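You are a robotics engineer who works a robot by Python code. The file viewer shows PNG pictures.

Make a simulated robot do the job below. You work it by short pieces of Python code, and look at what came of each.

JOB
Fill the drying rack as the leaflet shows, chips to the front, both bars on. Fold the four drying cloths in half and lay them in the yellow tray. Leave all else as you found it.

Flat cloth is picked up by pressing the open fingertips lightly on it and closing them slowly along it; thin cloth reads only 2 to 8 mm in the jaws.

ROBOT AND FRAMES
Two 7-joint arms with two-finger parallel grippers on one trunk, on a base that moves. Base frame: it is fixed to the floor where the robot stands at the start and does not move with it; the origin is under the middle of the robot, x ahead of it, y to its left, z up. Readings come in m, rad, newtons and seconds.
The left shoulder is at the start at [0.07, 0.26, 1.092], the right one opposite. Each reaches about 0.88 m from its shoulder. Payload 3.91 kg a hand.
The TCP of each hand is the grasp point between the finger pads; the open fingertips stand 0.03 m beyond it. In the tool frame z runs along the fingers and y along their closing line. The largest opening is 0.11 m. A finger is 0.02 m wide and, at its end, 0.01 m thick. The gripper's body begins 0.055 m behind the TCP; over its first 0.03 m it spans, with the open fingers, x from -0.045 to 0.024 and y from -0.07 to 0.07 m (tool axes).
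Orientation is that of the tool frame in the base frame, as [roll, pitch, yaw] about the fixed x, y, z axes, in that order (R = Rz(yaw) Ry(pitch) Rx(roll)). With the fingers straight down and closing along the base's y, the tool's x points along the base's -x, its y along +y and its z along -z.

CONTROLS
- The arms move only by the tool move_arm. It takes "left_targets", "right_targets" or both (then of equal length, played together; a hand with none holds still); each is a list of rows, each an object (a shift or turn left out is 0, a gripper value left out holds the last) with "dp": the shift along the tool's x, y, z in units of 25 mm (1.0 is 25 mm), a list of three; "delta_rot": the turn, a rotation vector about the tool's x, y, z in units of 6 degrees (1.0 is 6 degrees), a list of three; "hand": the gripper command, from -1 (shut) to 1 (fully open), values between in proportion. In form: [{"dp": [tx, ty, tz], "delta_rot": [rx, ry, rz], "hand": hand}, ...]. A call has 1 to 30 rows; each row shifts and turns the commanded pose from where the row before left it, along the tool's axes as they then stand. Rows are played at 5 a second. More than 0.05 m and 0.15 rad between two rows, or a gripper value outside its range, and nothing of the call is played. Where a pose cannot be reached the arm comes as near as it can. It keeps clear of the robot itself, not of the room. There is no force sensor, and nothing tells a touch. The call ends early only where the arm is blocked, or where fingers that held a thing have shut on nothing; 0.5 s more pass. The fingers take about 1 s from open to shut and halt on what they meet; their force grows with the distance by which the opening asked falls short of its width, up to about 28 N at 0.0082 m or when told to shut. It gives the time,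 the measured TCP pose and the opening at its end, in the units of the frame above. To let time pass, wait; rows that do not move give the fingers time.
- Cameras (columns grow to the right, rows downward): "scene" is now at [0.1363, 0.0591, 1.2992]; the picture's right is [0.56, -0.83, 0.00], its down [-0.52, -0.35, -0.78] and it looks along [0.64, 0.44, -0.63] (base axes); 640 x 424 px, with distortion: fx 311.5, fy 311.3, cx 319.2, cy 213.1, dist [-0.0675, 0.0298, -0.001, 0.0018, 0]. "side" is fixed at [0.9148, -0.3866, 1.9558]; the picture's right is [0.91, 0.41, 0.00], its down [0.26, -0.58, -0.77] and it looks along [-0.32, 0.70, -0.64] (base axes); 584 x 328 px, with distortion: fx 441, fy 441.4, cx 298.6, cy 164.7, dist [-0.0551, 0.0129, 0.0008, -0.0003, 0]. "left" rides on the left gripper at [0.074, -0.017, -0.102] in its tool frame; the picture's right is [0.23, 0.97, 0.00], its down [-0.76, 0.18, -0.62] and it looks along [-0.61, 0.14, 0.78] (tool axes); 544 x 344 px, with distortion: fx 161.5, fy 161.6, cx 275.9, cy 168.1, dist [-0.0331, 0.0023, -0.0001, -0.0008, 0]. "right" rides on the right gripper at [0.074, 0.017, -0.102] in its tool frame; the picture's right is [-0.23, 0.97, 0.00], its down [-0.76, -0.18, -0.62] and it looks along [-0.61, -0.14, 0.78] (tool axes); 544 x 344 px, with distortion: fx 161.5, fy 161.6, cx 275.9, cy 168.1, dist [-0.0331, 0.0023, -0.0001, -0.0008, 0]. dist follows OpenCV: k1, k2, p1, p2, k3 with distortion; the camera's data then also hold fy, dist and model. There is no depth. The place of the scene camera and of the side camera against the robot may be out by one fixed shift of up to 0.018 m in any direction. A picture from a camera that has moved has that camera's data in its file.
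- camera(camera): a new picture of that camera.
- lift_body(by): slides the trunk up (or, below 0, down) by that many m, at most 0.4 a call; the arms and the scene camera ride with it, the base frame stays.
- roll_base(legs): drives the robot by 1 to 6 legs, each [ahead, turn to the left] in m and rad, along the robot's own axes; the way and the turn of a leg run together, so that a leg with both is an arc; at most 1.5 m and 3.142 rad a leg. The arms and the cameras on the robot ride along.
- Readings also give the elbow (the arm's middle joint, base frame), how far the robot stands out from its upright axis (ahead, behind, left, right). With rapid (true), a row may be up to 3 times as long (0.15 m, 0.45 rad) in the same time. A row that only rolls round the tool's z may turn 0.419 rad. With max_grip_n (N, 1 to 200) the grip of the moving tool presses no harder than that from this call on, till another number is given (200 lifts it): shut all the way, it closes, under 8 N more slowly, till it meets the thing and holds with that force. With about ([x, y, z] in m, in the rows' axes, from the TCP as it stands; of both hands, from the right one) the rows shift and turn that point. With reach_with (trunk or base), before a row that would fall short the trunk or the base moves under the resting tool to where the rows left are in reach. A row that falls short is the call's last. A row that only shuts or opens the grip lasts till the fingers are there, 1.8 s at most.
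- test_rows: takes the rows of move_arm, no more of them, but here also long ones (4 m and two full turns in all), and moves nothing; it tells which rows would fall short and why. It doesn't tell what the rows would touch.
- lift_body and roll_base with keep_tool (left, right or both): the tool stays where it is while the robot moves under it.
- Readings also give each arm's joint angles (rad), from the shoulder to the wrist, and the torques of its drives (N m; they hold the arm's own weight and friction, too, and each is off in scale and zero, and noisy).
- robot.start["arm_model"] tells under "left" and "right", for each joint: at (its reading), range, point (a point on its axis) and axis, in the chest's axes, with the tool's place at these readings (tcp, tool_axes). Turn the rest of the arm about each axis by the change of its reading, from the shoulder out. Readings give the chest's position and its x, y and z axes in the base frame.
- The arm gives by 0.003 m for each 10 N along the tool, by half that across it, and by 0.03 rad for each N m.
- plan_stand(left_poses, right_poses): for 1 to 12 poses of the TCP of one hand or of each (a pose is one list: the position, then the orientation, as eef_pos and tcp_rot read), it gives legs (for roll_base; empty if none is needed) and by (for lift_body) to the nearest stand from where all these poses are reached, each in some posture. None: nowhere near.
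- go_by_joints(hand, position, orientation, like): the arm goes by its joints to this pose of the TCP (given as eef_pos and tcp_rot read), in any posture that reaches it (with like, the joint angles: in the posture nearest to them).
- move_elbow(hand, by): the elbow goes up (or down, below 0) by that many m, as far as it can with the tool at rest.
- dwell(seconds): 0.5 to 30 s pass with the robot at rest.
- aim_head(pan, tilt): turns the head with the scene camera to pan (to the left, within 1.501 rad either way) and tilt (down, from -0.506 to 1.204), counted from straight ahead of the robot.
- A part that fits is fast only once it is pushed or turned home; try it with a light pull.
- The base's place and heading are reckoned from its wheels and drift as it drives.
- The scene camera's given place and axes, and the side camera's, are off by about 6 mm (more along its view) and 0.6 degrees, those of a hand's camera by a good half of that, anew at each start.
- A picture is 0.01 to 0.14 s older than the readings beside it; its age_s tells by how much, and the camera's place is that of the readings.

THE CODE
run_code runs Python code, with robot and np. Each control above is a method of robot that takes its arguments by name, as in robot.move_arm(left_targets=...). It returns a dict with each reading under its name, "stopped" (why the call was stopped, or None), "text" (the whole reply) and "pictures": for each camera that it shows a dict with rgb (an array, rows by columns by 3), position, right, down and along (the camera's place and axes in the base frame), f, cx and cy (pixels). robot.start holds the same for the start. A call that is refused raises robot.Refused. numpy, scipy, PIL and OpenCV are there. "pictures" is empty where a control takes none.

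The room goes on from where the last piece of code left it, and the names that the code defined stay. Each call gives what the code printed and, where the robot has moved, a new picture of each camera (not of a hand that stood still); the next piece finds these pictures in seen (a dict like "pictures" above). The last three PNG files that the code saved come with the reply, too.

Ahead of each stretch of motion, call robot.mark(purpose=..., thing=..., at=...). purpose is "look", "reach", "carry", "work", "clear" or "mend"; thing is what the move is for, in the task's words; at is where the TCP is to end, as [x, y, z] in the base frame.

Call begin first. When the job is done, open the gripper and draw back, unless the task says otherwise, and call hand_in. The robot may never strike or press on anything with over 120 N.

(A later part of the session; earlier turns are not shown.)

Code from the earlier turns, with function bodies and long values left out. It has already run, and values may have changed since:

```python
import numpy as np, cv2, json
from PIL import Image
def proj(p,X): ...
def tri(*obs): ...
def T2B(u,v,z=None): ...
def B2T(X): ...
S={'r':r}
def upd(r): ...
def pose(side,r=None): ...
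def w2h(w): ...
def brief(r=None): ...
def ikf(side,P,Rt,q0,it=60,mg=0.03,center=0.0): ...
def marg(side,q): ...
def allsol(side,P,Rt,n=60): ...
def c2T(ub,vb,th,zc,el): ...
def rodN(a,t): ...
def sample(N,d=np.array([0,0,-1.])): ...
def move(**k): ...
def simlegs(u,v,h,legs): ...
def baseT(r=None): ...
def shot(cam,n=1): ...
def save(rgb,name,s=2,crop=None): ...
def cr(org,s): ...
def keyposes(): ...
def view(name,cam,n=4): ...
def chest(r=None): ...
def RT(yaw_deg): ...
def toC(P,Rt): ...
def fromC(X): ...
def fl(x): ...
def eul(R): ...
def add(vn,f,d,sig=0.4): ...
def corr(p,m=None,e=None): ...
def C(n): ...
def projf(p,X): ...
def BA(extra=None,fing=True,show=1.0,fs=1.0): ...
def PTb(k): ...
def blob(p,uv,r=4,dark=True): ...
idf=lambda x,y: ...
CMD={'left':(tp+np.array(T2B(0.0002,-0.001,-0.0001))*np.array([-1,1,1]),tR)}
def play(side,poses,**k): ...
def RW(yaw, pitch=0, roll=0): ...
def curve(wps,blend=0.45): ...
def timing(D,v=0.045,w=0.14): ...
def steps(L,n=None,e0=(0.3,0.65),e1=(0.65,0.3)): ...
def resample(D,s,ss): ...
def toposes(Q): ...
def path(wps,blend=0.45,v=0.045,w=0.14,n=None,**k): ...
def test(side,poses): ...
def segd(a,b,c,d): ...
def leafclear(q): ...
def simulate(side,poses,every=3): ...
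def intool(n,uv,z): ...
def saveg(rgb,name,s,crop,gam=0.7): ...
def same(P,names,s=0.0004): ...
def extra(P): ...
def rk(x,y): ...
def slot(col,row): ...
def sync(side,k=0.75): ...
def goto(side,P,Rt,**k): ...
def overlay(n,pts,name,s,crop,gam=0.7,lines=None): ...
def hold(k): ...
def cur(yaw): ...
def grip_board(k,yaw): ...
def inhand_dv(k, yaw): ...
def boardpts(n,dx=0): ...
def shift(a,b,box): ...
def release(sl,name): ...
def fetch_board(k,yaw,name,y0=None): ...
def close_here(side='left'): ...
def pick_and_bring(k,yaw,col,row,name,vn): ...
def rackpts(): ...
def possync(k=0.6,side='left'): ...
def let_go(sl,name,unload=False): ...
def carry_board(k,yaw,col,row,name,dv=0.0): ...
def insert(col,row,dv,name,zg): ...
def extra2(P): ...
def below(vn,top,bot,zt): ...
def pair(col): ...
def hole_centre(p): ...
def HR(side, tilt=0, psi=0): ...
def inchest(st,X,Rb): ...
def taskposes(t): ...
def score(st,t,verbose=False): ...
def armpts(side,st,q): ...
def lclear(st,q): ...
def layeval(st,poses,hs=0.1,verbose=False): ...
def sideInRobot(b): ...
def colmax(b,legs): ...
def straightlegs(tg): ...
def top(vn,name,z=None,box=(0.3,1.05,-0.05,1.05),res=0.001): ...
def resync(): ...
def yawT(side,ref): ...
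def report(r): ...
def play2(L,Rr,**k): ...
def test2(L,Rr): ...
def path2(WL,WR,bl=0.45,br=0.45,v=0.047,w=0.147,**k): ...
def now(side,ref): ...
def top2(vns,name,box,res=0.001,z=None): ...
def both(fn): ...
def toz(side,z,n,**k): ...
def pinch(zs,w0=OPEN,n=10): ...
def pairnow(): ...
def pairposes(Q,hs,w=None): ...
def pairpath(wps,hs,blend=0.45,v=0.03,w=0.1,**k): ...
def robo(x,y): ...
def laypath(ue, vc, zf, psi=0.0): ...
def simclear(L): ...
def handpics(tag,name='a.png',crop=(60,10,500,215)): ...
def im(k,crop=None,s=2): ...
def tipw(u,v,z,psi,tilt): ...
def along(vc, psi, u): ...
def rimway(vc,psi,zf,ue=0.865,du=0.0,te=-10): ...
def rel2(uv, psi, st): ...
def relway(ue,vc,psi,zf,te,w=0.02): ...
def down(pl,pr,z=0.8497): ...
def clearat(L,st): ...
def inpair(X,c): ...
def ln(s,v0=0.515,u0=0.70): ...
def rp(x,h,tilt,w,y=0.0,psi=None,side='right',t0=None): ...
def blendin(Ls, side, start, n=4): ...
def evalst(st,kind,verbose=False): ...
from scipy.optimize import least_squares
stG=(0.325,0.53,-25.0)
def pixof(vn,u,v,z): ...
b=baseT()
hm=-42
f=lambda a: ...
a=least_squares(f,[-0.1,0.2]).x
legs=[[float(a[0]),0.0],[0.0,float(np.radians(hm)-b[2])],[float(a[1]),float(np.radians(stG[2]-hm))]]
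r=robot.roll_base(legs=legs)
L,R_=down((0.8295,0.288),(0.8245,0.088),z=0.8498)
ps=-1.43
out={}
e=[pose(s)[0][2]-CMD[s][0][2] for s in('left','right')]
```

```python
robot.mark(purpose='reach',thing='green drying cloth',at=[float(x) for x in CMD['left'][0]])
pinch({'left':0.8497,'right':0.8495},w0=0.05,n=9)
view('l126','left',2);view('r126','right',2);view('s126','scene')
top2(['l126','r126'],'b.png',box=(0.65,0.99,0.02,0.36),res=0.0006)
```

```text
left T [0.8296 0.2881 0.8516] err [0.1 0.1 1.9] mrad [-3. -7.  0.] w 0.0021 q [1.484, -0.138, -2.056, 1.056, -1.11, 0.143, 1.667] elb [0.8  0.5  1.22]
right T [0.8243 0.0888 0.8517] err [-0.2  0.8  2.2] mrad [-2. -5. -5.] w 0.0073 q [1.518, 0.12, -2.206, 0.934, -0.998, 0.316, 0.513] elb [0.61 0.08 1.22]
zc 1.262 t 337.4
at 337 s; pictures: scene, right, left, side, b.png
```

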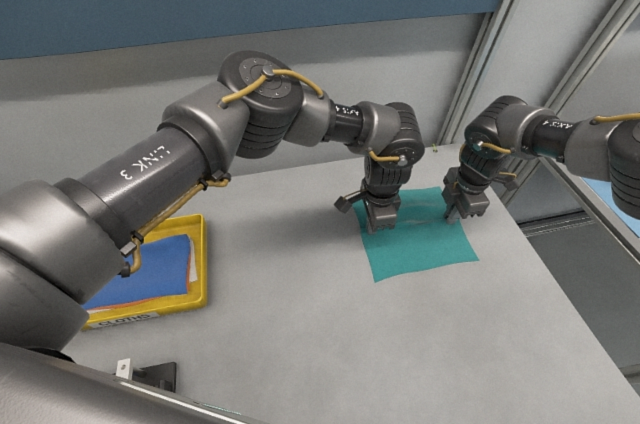

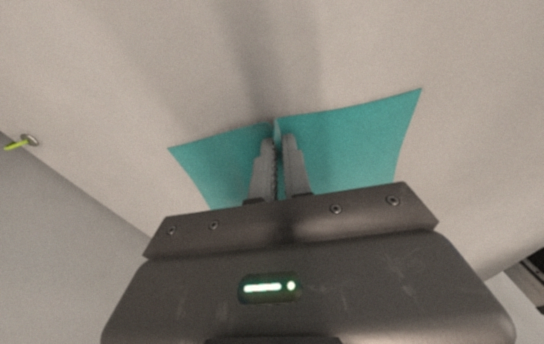

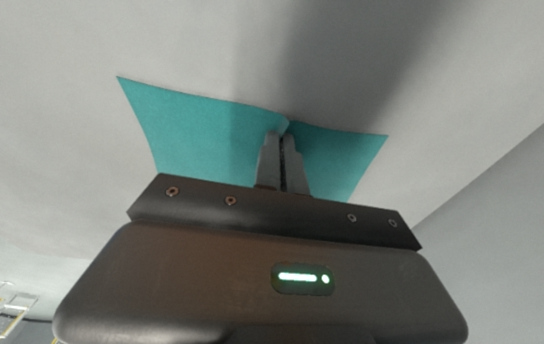

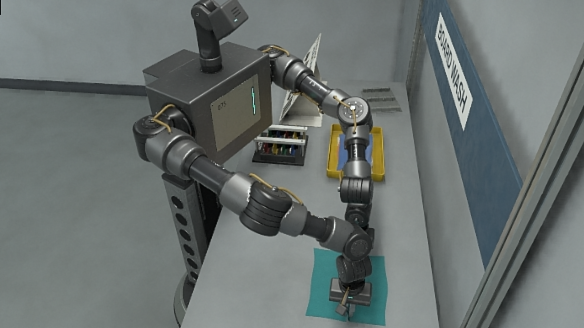

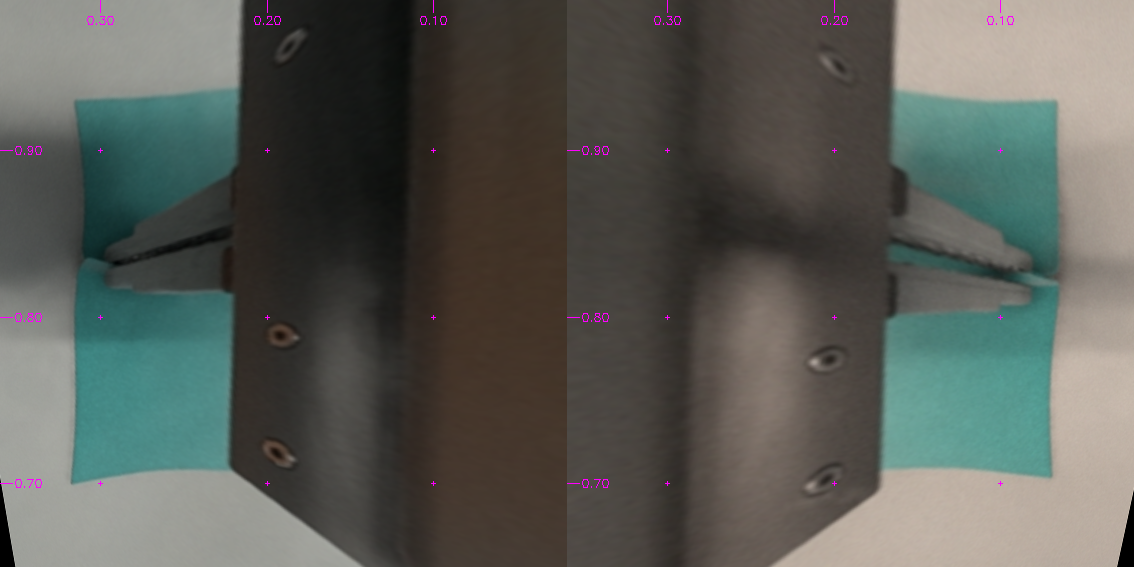

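```python
b=baseT();stT2=(b[0],b[1],20.0);print(evalst(stT2,'tray'),colmax(b,[[0,np.radians(20)-b[2]]]))
c,hs=pairnow()
uv,pe=rel2((0.715,0.80),1.3,stT2);print(c,hs,uv,pe)
L,R_=pairpath([c,[c[0],c[1],1.02,c[3],0,0],[*uv,1.035,pe,-15,0]],hs,blend=[0.05],v=0.024,w=0.09)
ok=test2(L,R_);cl=clearat(L,stT2);print(cl)
if ok and min(cl[0])>0.115:
    robot.mark(purpose='work',thing='green drying cloth',at=[float(x) for x in L[-1][0]])
    play2(L,R_)
    view('s127','scene');handpics('127','a.png')
    Image.fromarray(im('s127',(100,100,380,330),4)).save('b.png')
```

```text
({'left': (0.56, 0.17, 0.0), 'right': (0.67, 0.13, 0.0)}, 0.116) 0.312
[np.float64(0.8270000000000001), np.float64(0.188), np.float64(0.8496), np.float64(-1.432096184164616), 0, 0] 0.10003124511871277 [np.float64(0.7932728131708153), np.float64(0.4401137438196598)] -44.12140913183153
20 every row is in reach
([0.252, 0.204, 0.156, 0.127], array([ 1.9 ,  0.39, -2.04,  1.7 , -1.37,  0.47,  0.9 ]))
left T [0.8634 0.5129 1.0336] err [ 0.5  1.  -1.4] mrad [-2. -5. -3.] w 0.0021 q [1.957, 0.368, -2.14, 1.726, -1.26, 0.501, 0.93] elb [0.86 0.69 1.38]
right T [0.7246 0.3692 1.0339] err [ 0.9  0.9 -1.1] mrad [-1. -4. -3.] w 0.0023 q [1.801, -0.014, -1.796, 1.653, -1.206, 0.443, 2.037] elb [0.62 0.13 1.34]
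zc 1.262 t 341.9
at 342 s; pictures: scene, right, left, side, a.png, b.png
```

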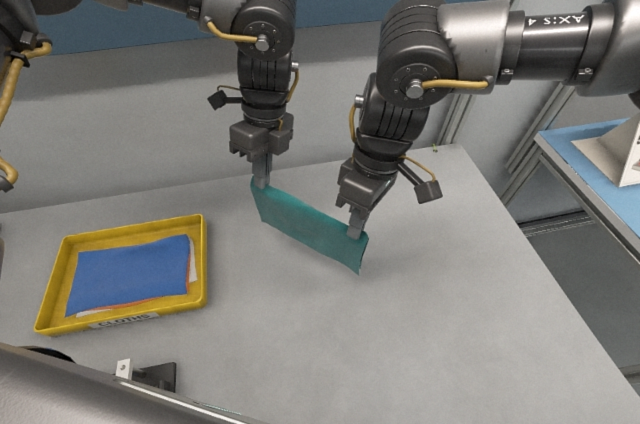

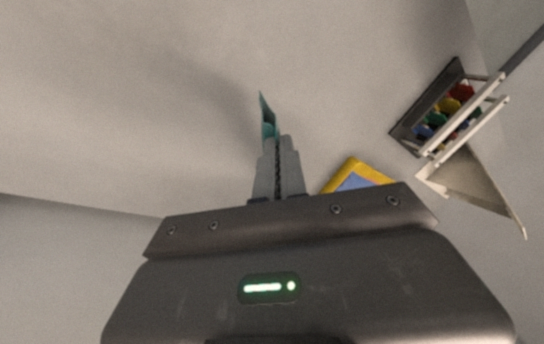

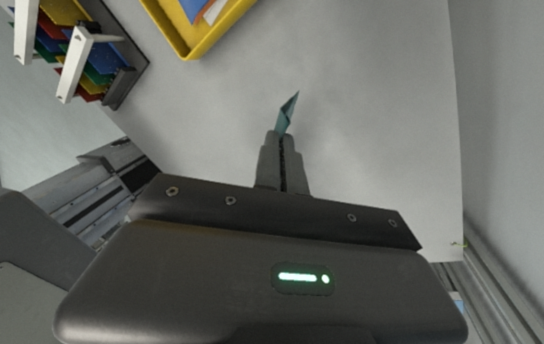

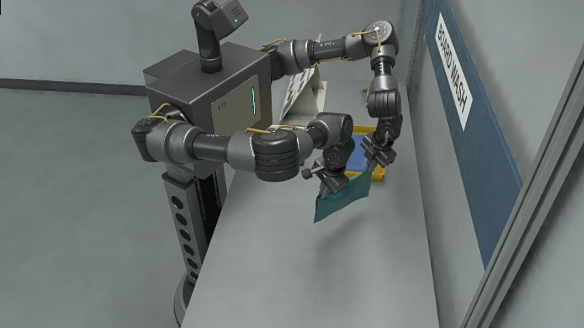

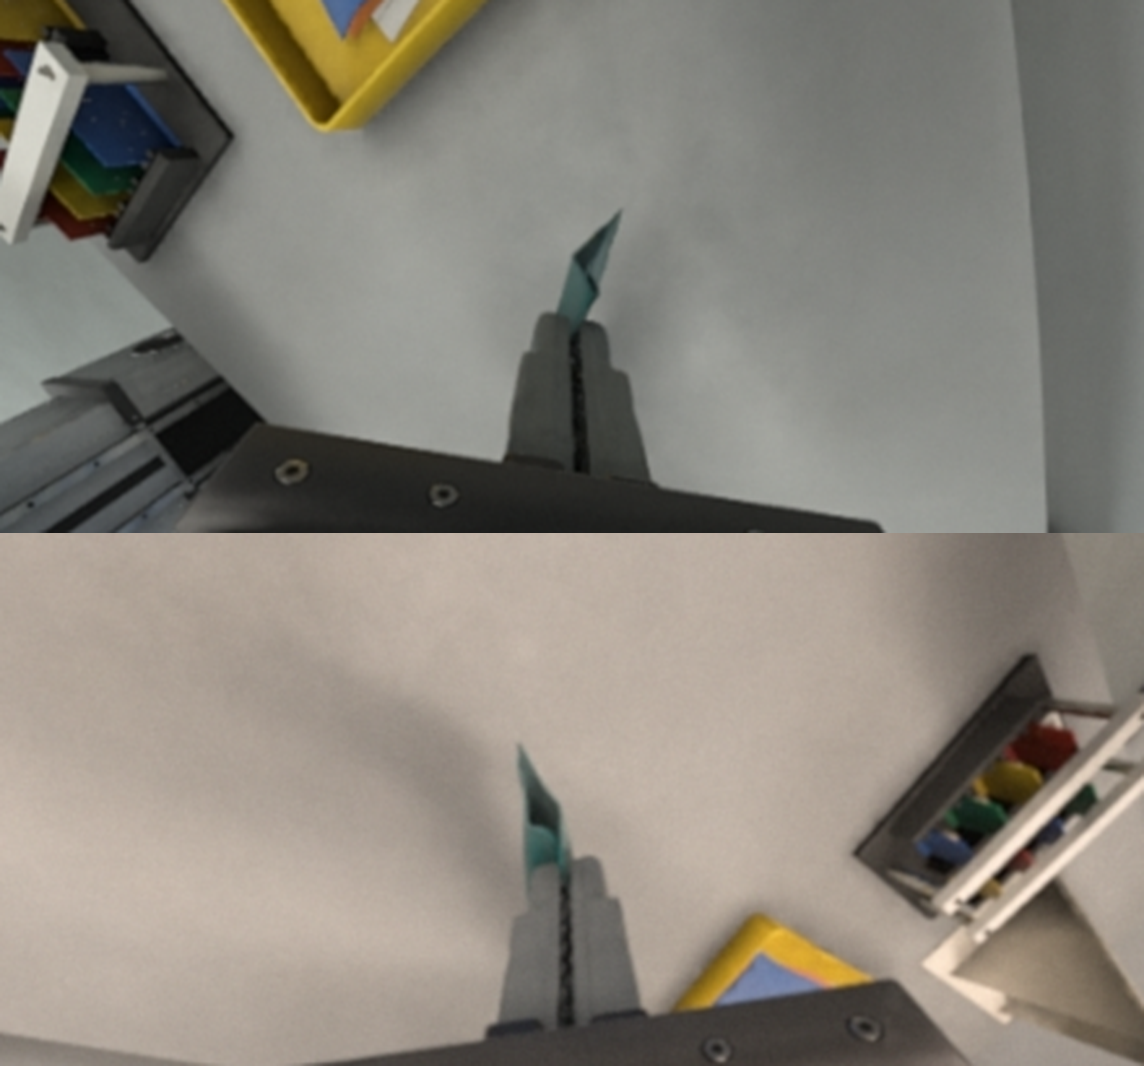

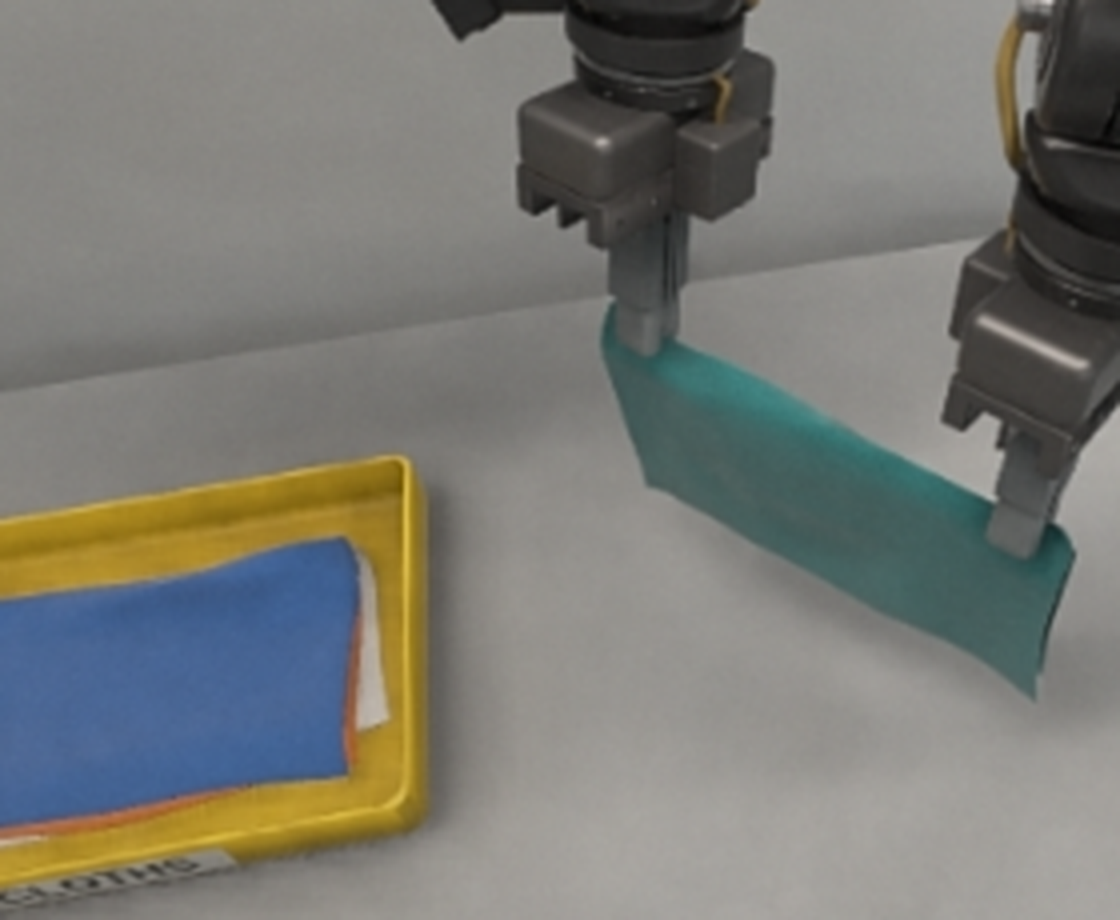

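```python
b=baseT();legs=[[0.0,float(np.radians(19.6)-b[2])]];print(colmax(b,legs))
robot.mark(purpose='carry',thing='green drying cloth',at=[float(x) for x in T2B(0.713,0.90,1.035)])
r=robot.roll_base(legs=legs);upd(r);resync();print(baseT(),np.degrees(baseT()[2]),r['stopped'],pairnow())
view('s128','scene');view('l128','left',3);view('r128','right',3)
top2(['s122','s128'],'a.png',box=(0.66,0.96,0.64,1.04),res=0.0006,z=0.857)
top2(['l128','r128'],'b.png',box=(0.66,0.96,0.64,1.04),res=0.0006,z=0.857)
Image.fromarray(np.hstack([im('r128',(100,60,290,220),4),im('l128',(280,30,490,190),4)])).save('c.png')
```

```text
0.312
[0.3192 0.5244 0.3463] 19.84225668350351 None ([np.float64(0.7152367272722376), np.float64(0.7990807133581056), np.float64(1.0341), np.float64(1.2801503766733313), 0, 0], np.float64(0.09975496228258518))
at 346 s; pictures: scene, right, left, side, a.png, b.png, c.png
```

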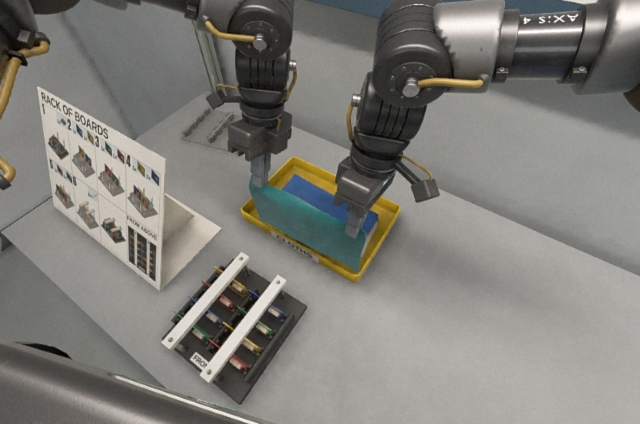

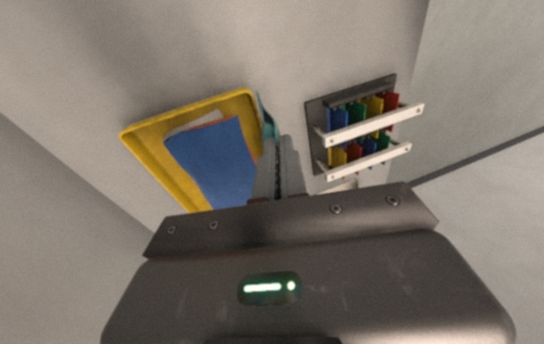

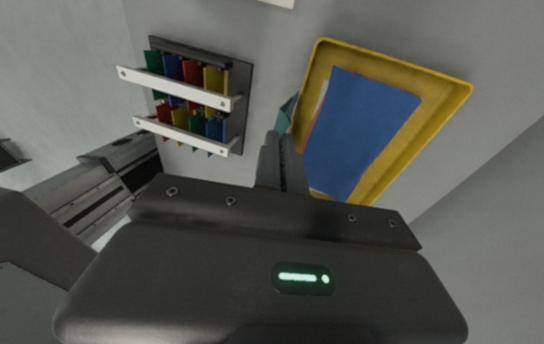

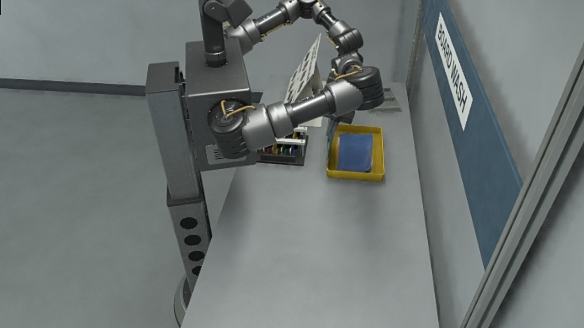

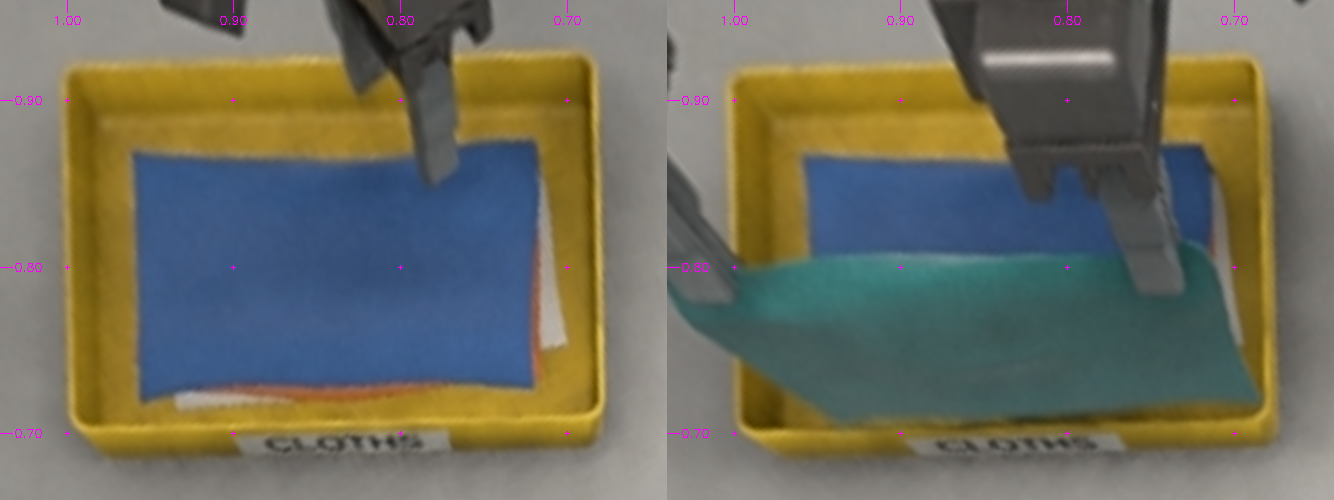

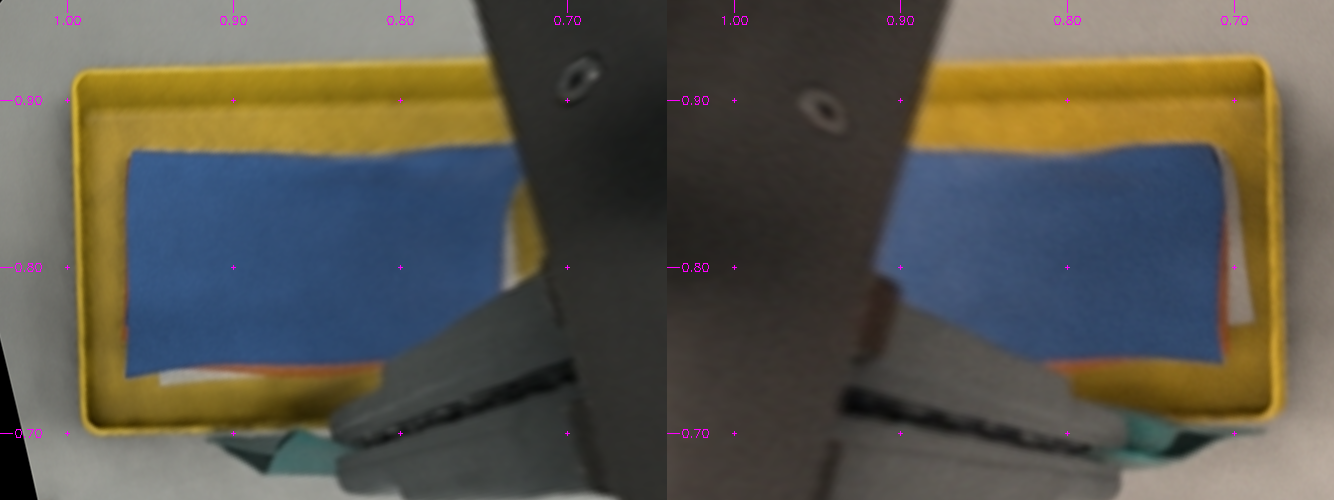

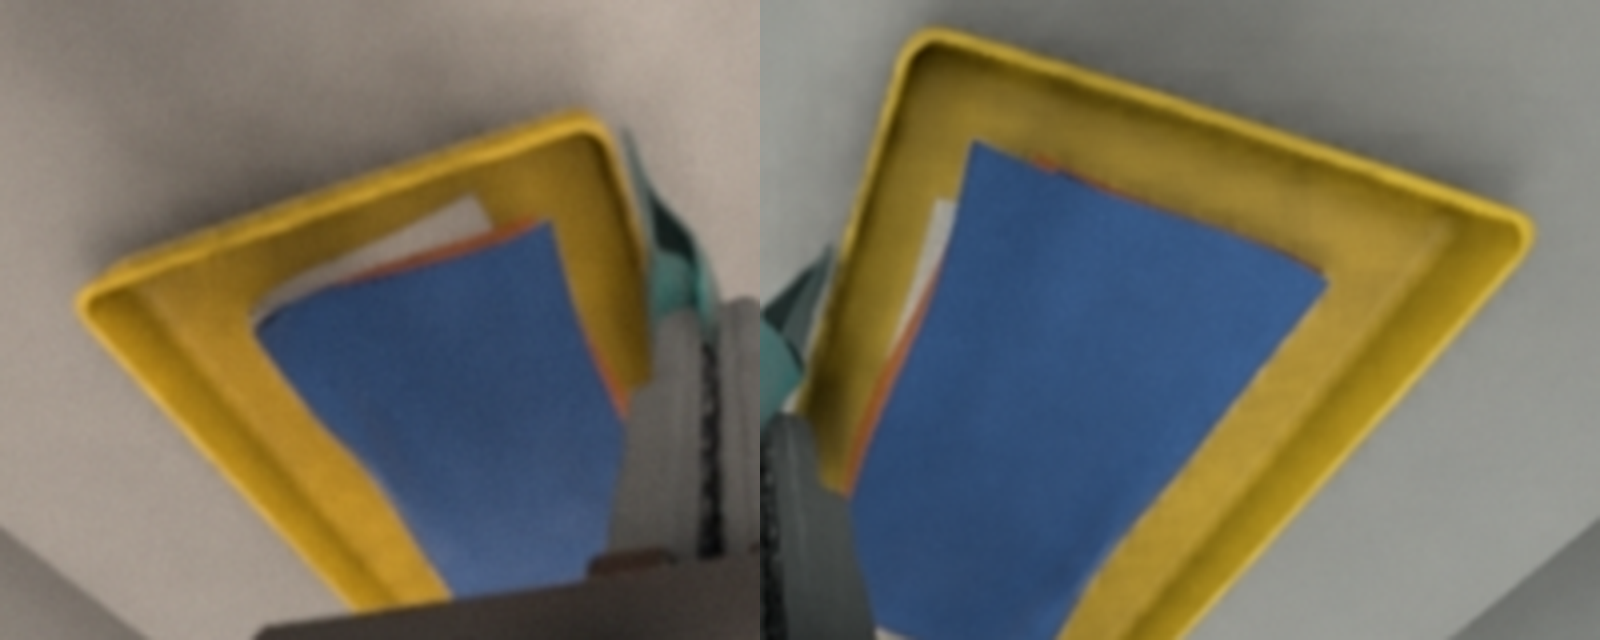

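```python
c,hs=pairnow();c[4]=-15
W=rimway(0.836,1.3,0.843,ue=0.869,du=-0.002,te=-6)
W[0][1]=0.824;W[1][1]=0.831
La,Ra=pairpath([c]+W,hs,v=0.016,w=0.1)
n=len(Ra);Ra=[(p+np.array([0,0,0.013*np.clip((i-(n-9))/7,0,1)]),R,h) for i,(p,R,h) in enumerate(Ra)]
ok=test2(La,Ra);cl=simclear(La);print(cl,[round(float(p[2]),3) for p,_,_ in Ra])
if ok and min(cl)>0.11:
    robot.mark(purpose='carry',thing='green drying cloth',at=[float(x) for x in La[-1][0]])
    play2(La,Ra)
    view('s129','scene');handpics('129','b.png')
    top('s129','a.png',box=(0.68,0.96,0.65,1.02),res=0.0005,z=0.84)
```

```text
21 every row is in reach
[0.15, 0.142, 0.129, 0.121, 0.121, 0.125, 0.133, 0.145, 0.157, 0.17, 0.182, 0.194, 0.194, 0.193, 0.192, 0.191, 0.19, 0.188, 0.186, 0.186, 0.186] [1.033, 1.03, 1.025, 1.013, 0.998, 0.983, 0.971, 0.962, 0.955, 0.947, 0.938, 0.928, 0.92, 0.914, 0.91, 0.907, 0.905, 0.903, 0.9, 0.898, 0.896]
left T [0.8698 0.937  0.8828] err [-0.1  0.  -0. ] mrad [2. 2. 2.] w 0.0021 q [1.534, 0.005, -2.351, 0.649, -1.117, 0.614, 0.44] elb [0.66 0.9  1.23]
right T [0.8743 0.7382 0.8962] err [-0.1  0.7  0.4] mrad [-2. -3. -2.] w 0.0023 q [1.585, -0.264, -2.262, 0.815, -1.04, 0.565, 1.529] elb [0.77 0.54 1.25]
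zc 1.2614 t 351.1
at 351 s; pictures: scene, right, left, side, b.png, a.png
```

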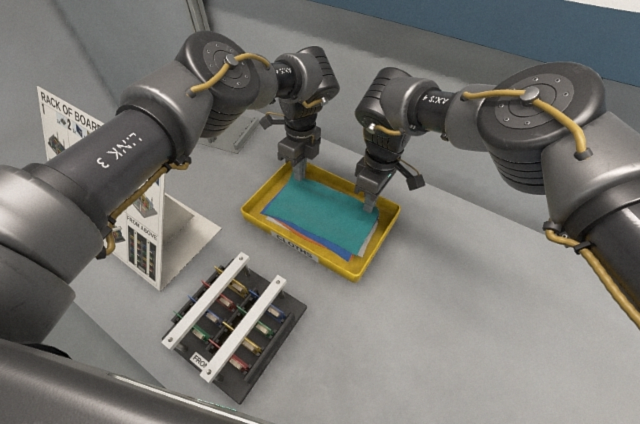

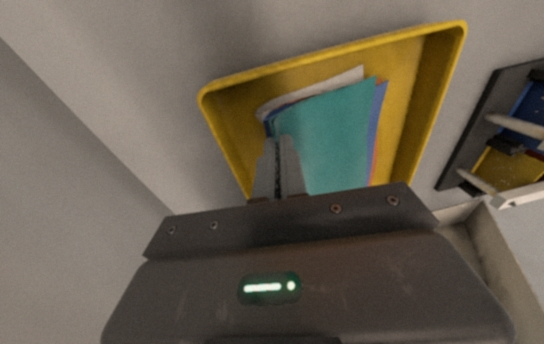

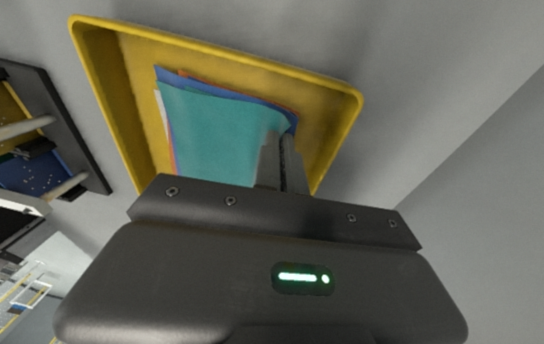

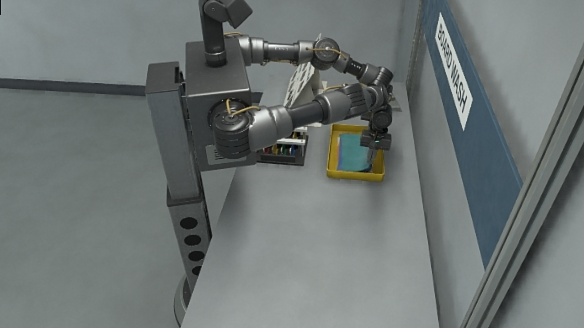

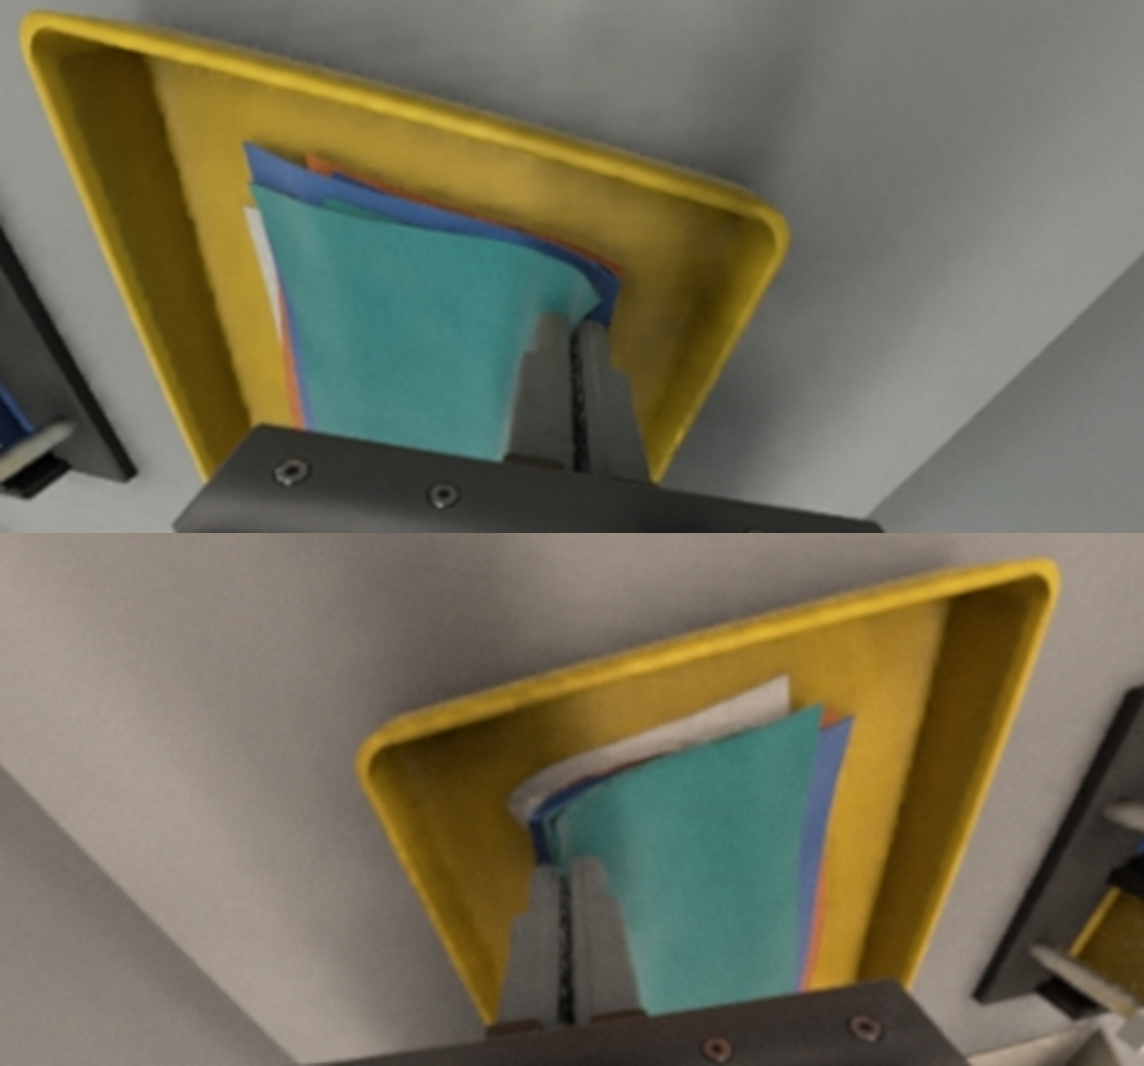

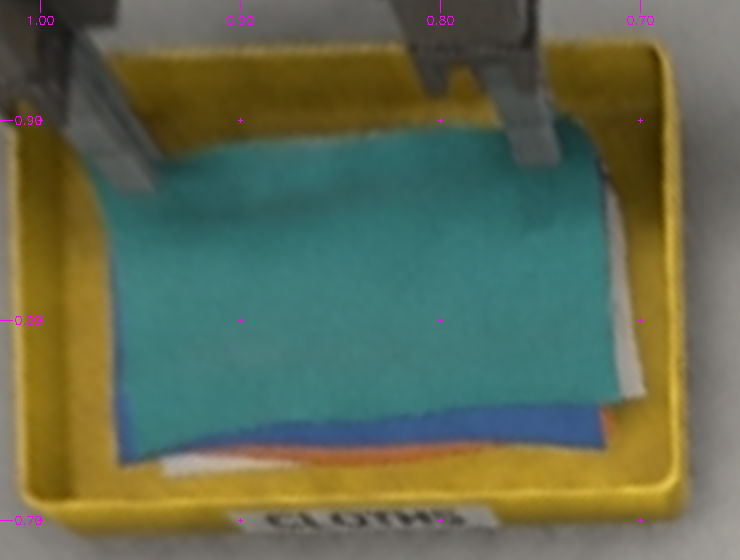

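```python
c,hs=pairnow()
Wr=relway(0.869,0.836,1.3,0.843,-6)
Q=[Wr[0][:6]+[0.013],Wr[1],Wr[1]]
D=curve(Wr[1:]+[[0.872,0.836,0.965,1.3,0,0,0.035]]);s=timing(D,0.024,0.11)
Q=np.vstack([Q,resample(D,s,steps(s[-1],e0=(0.25,0.4,0.6,0.8)))])
L,R_=pairposes(Q,hs);n=len(R_)
R_=[(p+np.array([0,0,0.013*np.clip((n-1-i)/4,0,1)]),R,h) for i,(p,R,h) in enumerate(R_)]
if test2(L,R_):
    robot.mark(purpose='clear',thing='green drying cloth',at=[float(x) for x in L[-1][0]])
    play2(L,R_)
    view('s130','scene');handpics('130','b.png',crop=(140,40,440,200))
    top2(['s130','l130','r130'],'a.png',box=(0.68,0.96,0.65,1.02),res=0.0007,z=0.845)
    Image.fromarray(im('s130',(230,140,420,290),6)).save('c.png')
```

```text
10 every row is in reach
left T [0.8702 0.9361 0.9651] err [0.4 0.4 0.1] mrad [ 0. -6. -0.] w 0.0361 q [1.688, 0.197, -2.065, 1.004, -1.222, 0.342, 0.513] elb [0.64 0.97 1.29]
right T [0.8742 0.7368 0.9651] err [-0.   0.5  0.1] mrad [ 0. -4. -2.] w 0.0334 q [1.733, -0.192, -2.129, 1.049, -1.121, 0.421, 1.621] elb [0.79 0.52 1.3 ]
zc 1.2624 t 353.9
at 354 s; pictures: scene, right, left, side, b.png, a.png, c.png
```

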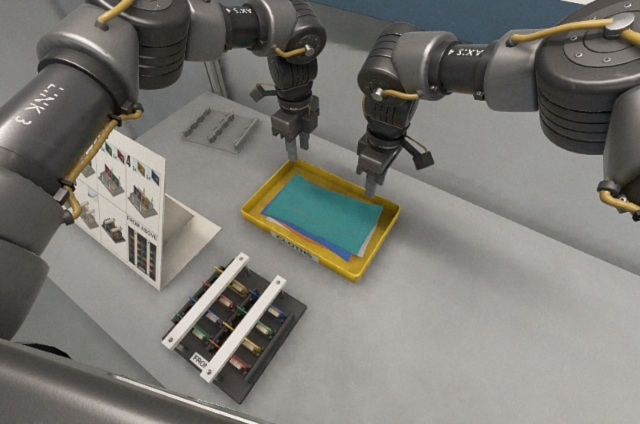

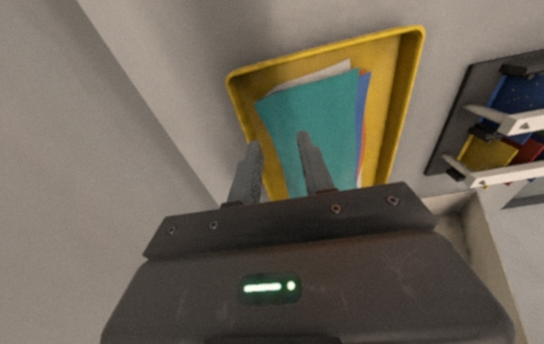

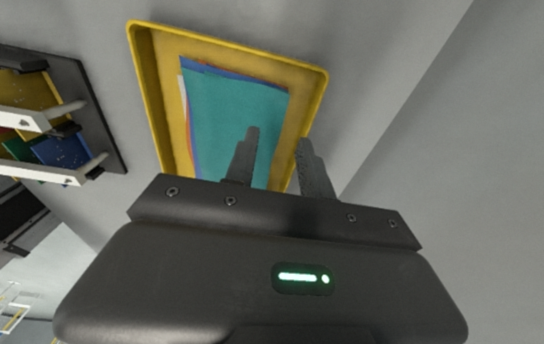

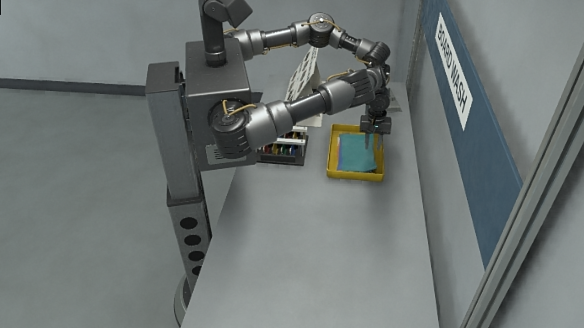

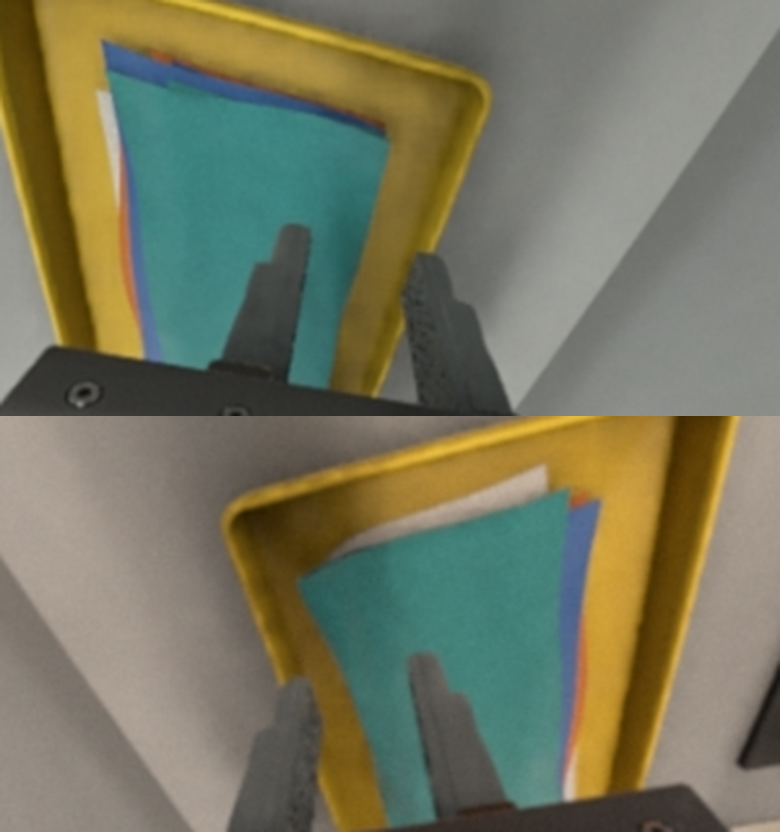

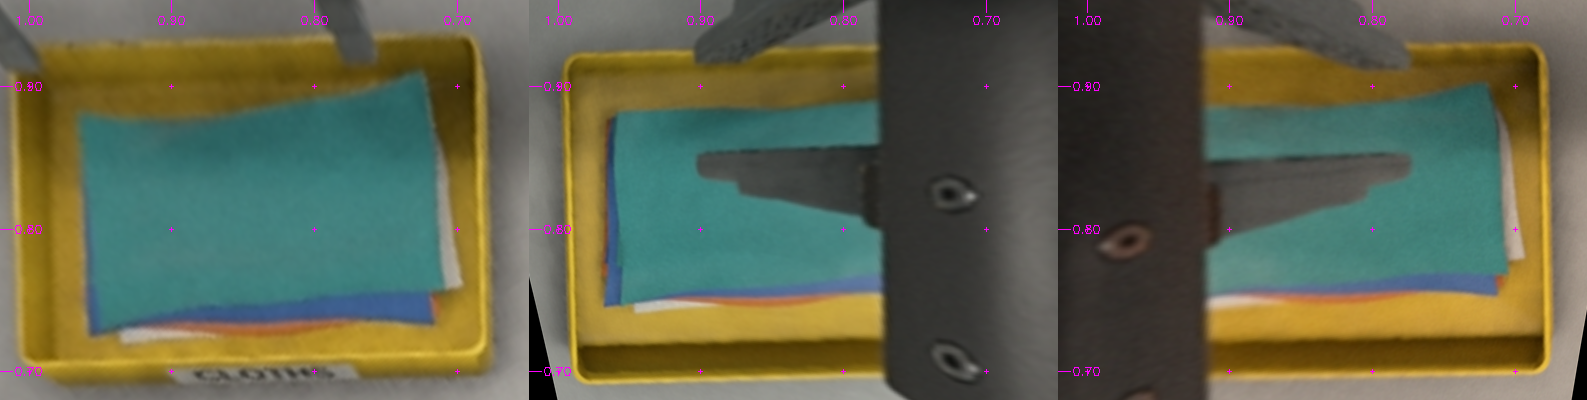

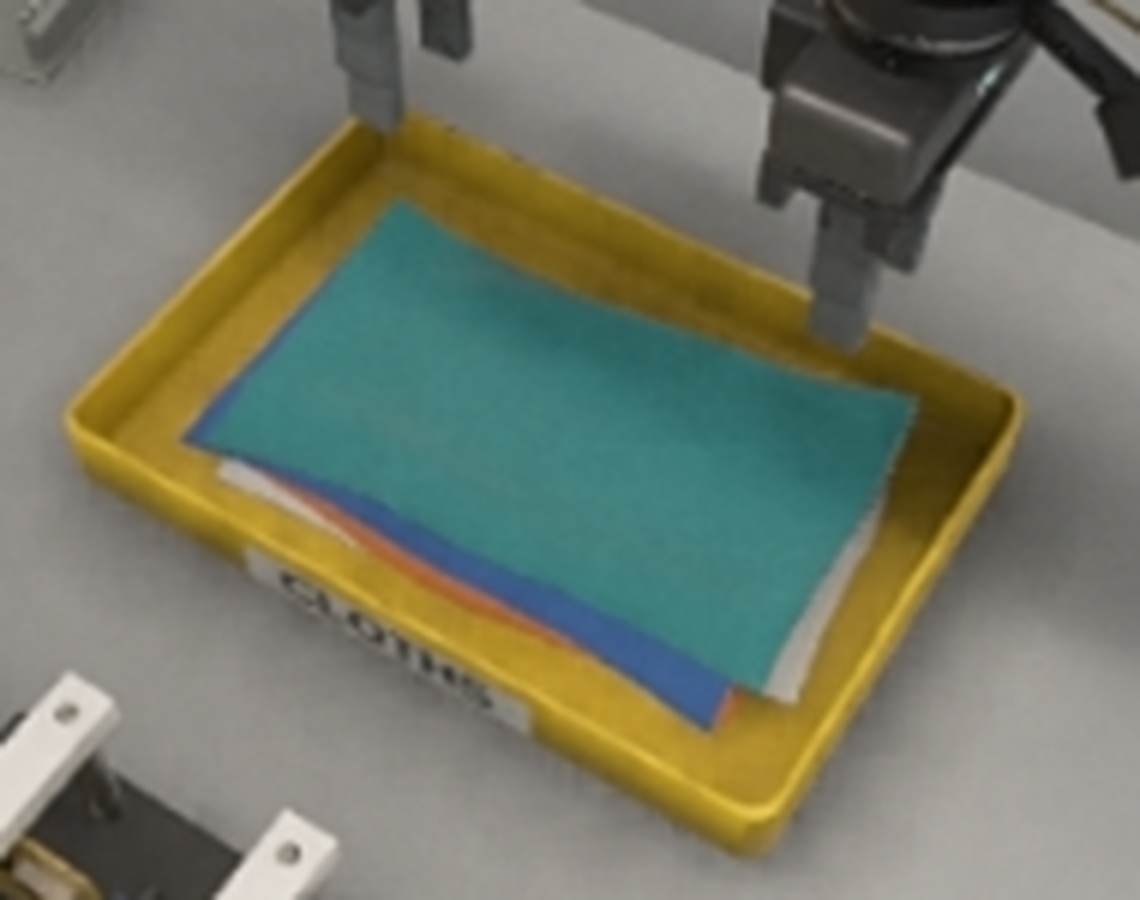

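```python
view('sd130','side',4)
S_=lambda x,y:(230+(x+0.5)/6-0.5,140+(y+0.5)/6-0.5)
H_=lambda x,y,r=False:(140+(x+0.5)/2.6-0.5,40+(y-(416 if r else 0)+0.5)/2.6-0.5)
for nm,sp,hc,hp in[('green fold R',S_(917,398),'r130',H_(298,581,1)),('rim far R',S_(1017,400),'r130',H_(230,513,1)),('green tail R',S_(762,692),'r130',H_(570,488,1)),('blue tail R',S_(712,730),'r130',H_(600,499,1)),('white tail R',S_(797,702),'r130',H_(546,465,1)),
   ('green fold L',S_(401,199),'l130',H_(390,139)),('blue tail L',S_(183,441),'l130',H_(103,40)),('white tail L',S_(218,478),'l130',H_(97,90))]:
    X,e=tri((C('s130'),sp),(C(hc),hp));print(nm,np.round(B2T(X),4),e)
Image.fromarray(im('sd130',(315,115,400,190),12)).save('a.png')
Image.fromarray(im('s130',(150,240,320,410),6)).save('b.png')
```

```text
green fold R [0.899  0.7192 0.859 ] [0.0023, 0.0023]
rim far R [0.9181 0.6846 0.8633] [0.0028, 0.0028]
green tail R [0.7634 0.7089 0.8347] [0.0015, 0.0015]
blue tail R [0.7441 0.7183 0.8254] [0.0011, 0.0011]
white tail R [0.772  0.698  0.8256] [0.0011, 0.0011]
green fold L [0.8797 0.961  0.8481] [0.0015, 0.0015]
blue tail L [0.7357 0.9659 0.8256] [0.0024, 0.0024]
white tail L [0.7302 0.9424 0.8247] [0.0025, 0.0025]
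at 354 s; pictures: a.png, b.png
```

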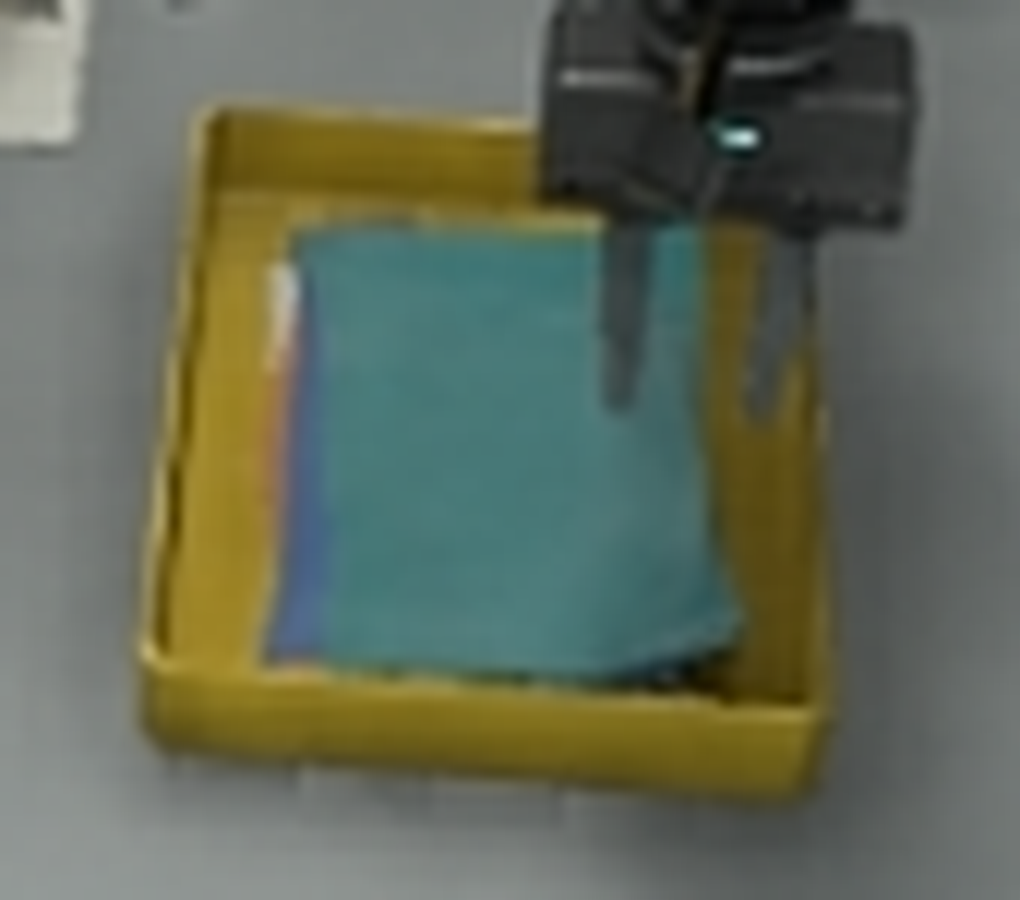

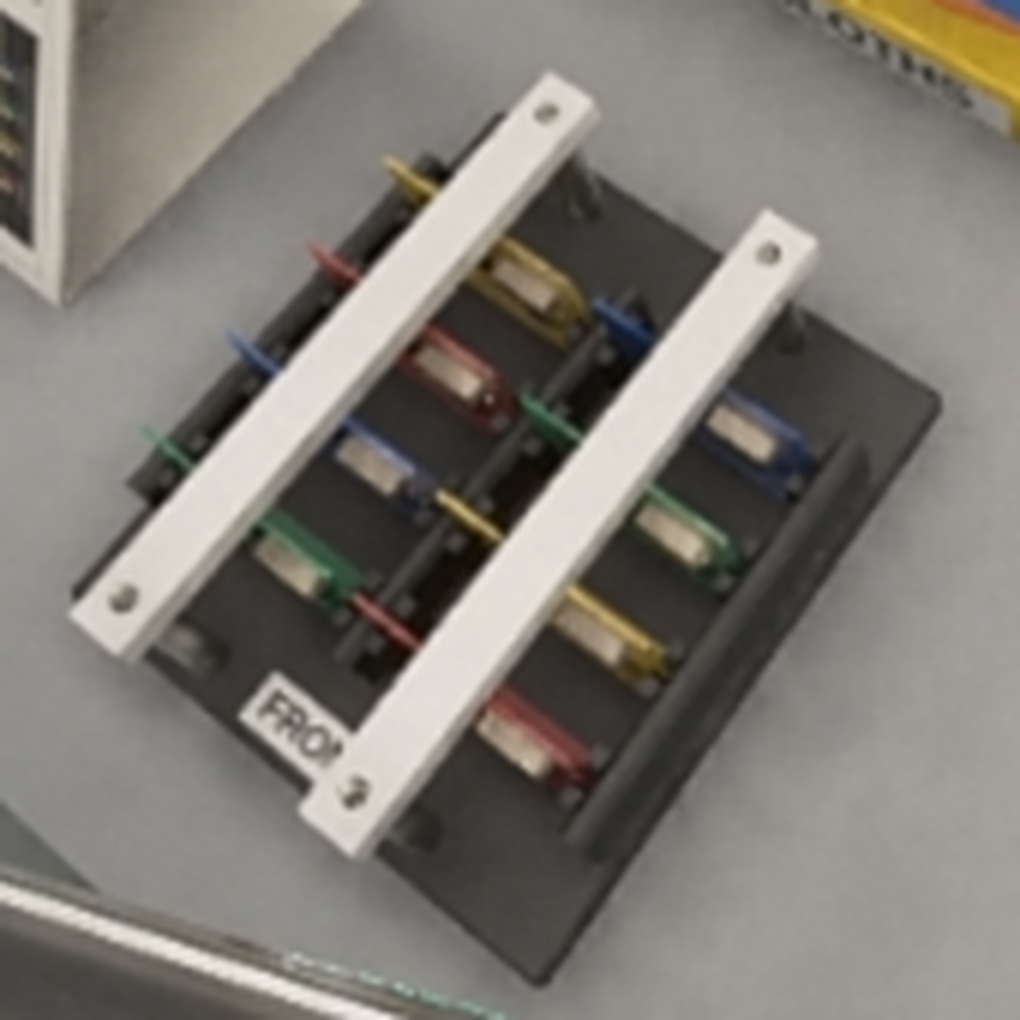

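```python
c,hs=pairnow()
W=[c+[0.035],[0.835,0.79,1.03,3,0,0,0.07],[0.745,0.63,1.06,12,0,0,0.10]]
L,R_=pairpath(W,hs,v=0.035,w=0.1)
ok=test2(L,R_);cl=simclear(L);print(cl)
if ok and min(cl)>0.12:
    robot.mark(purpose='clear',thing='green drying cloth',at=[float(x) for x in L[-1][0]])
    play2(L,R_)
    view('s131','scene');view('sd131','side')
    Image.fromarray(im('s131',(0,60,440,420),3)).save('a.png')
    top2(['s131'],'b.png',box=(0.36,1.1,0.6,1.4),res=0.001)
    Image.fromarray(np.vstack([np.array(Image.fromarray(robot.start['pictures']['side']['rgb'].astype(np.uint8)).resize((1168,656),Image.LANCZOS)),im('sd131',None,2)])).save('c.png')
```

```text
10 every row is in reach
[0.215, 0.225, 0.239, 0.242, 0.245, 0.253, 0.264, 0.271, 0.276, 0.278]
left T [0.7241 0.7283 1.0605] err [-0.1  0.7  0.5] mrad [ 0. -2.  0.] w 0.0983 q [1.946, 0.14, -1.85, 1.944, -1.227, 0.265, 1.658] elb [0.63 0.94 1.39]
right T [0.7657 0.5328 1.0597] err [-0.1  0.4 -0.3] mrad [ 5. -3.  4.] w 0.0983 q [1.977, 0.374, -1.883, 2.206, -1.22, 0.208, 1.946] elb [0.83 0.32 1.4 ]
zc 1.2618 t 356.3
at 356 s; pictures: scene, right, left, side, a.png, b.png, c.png
```

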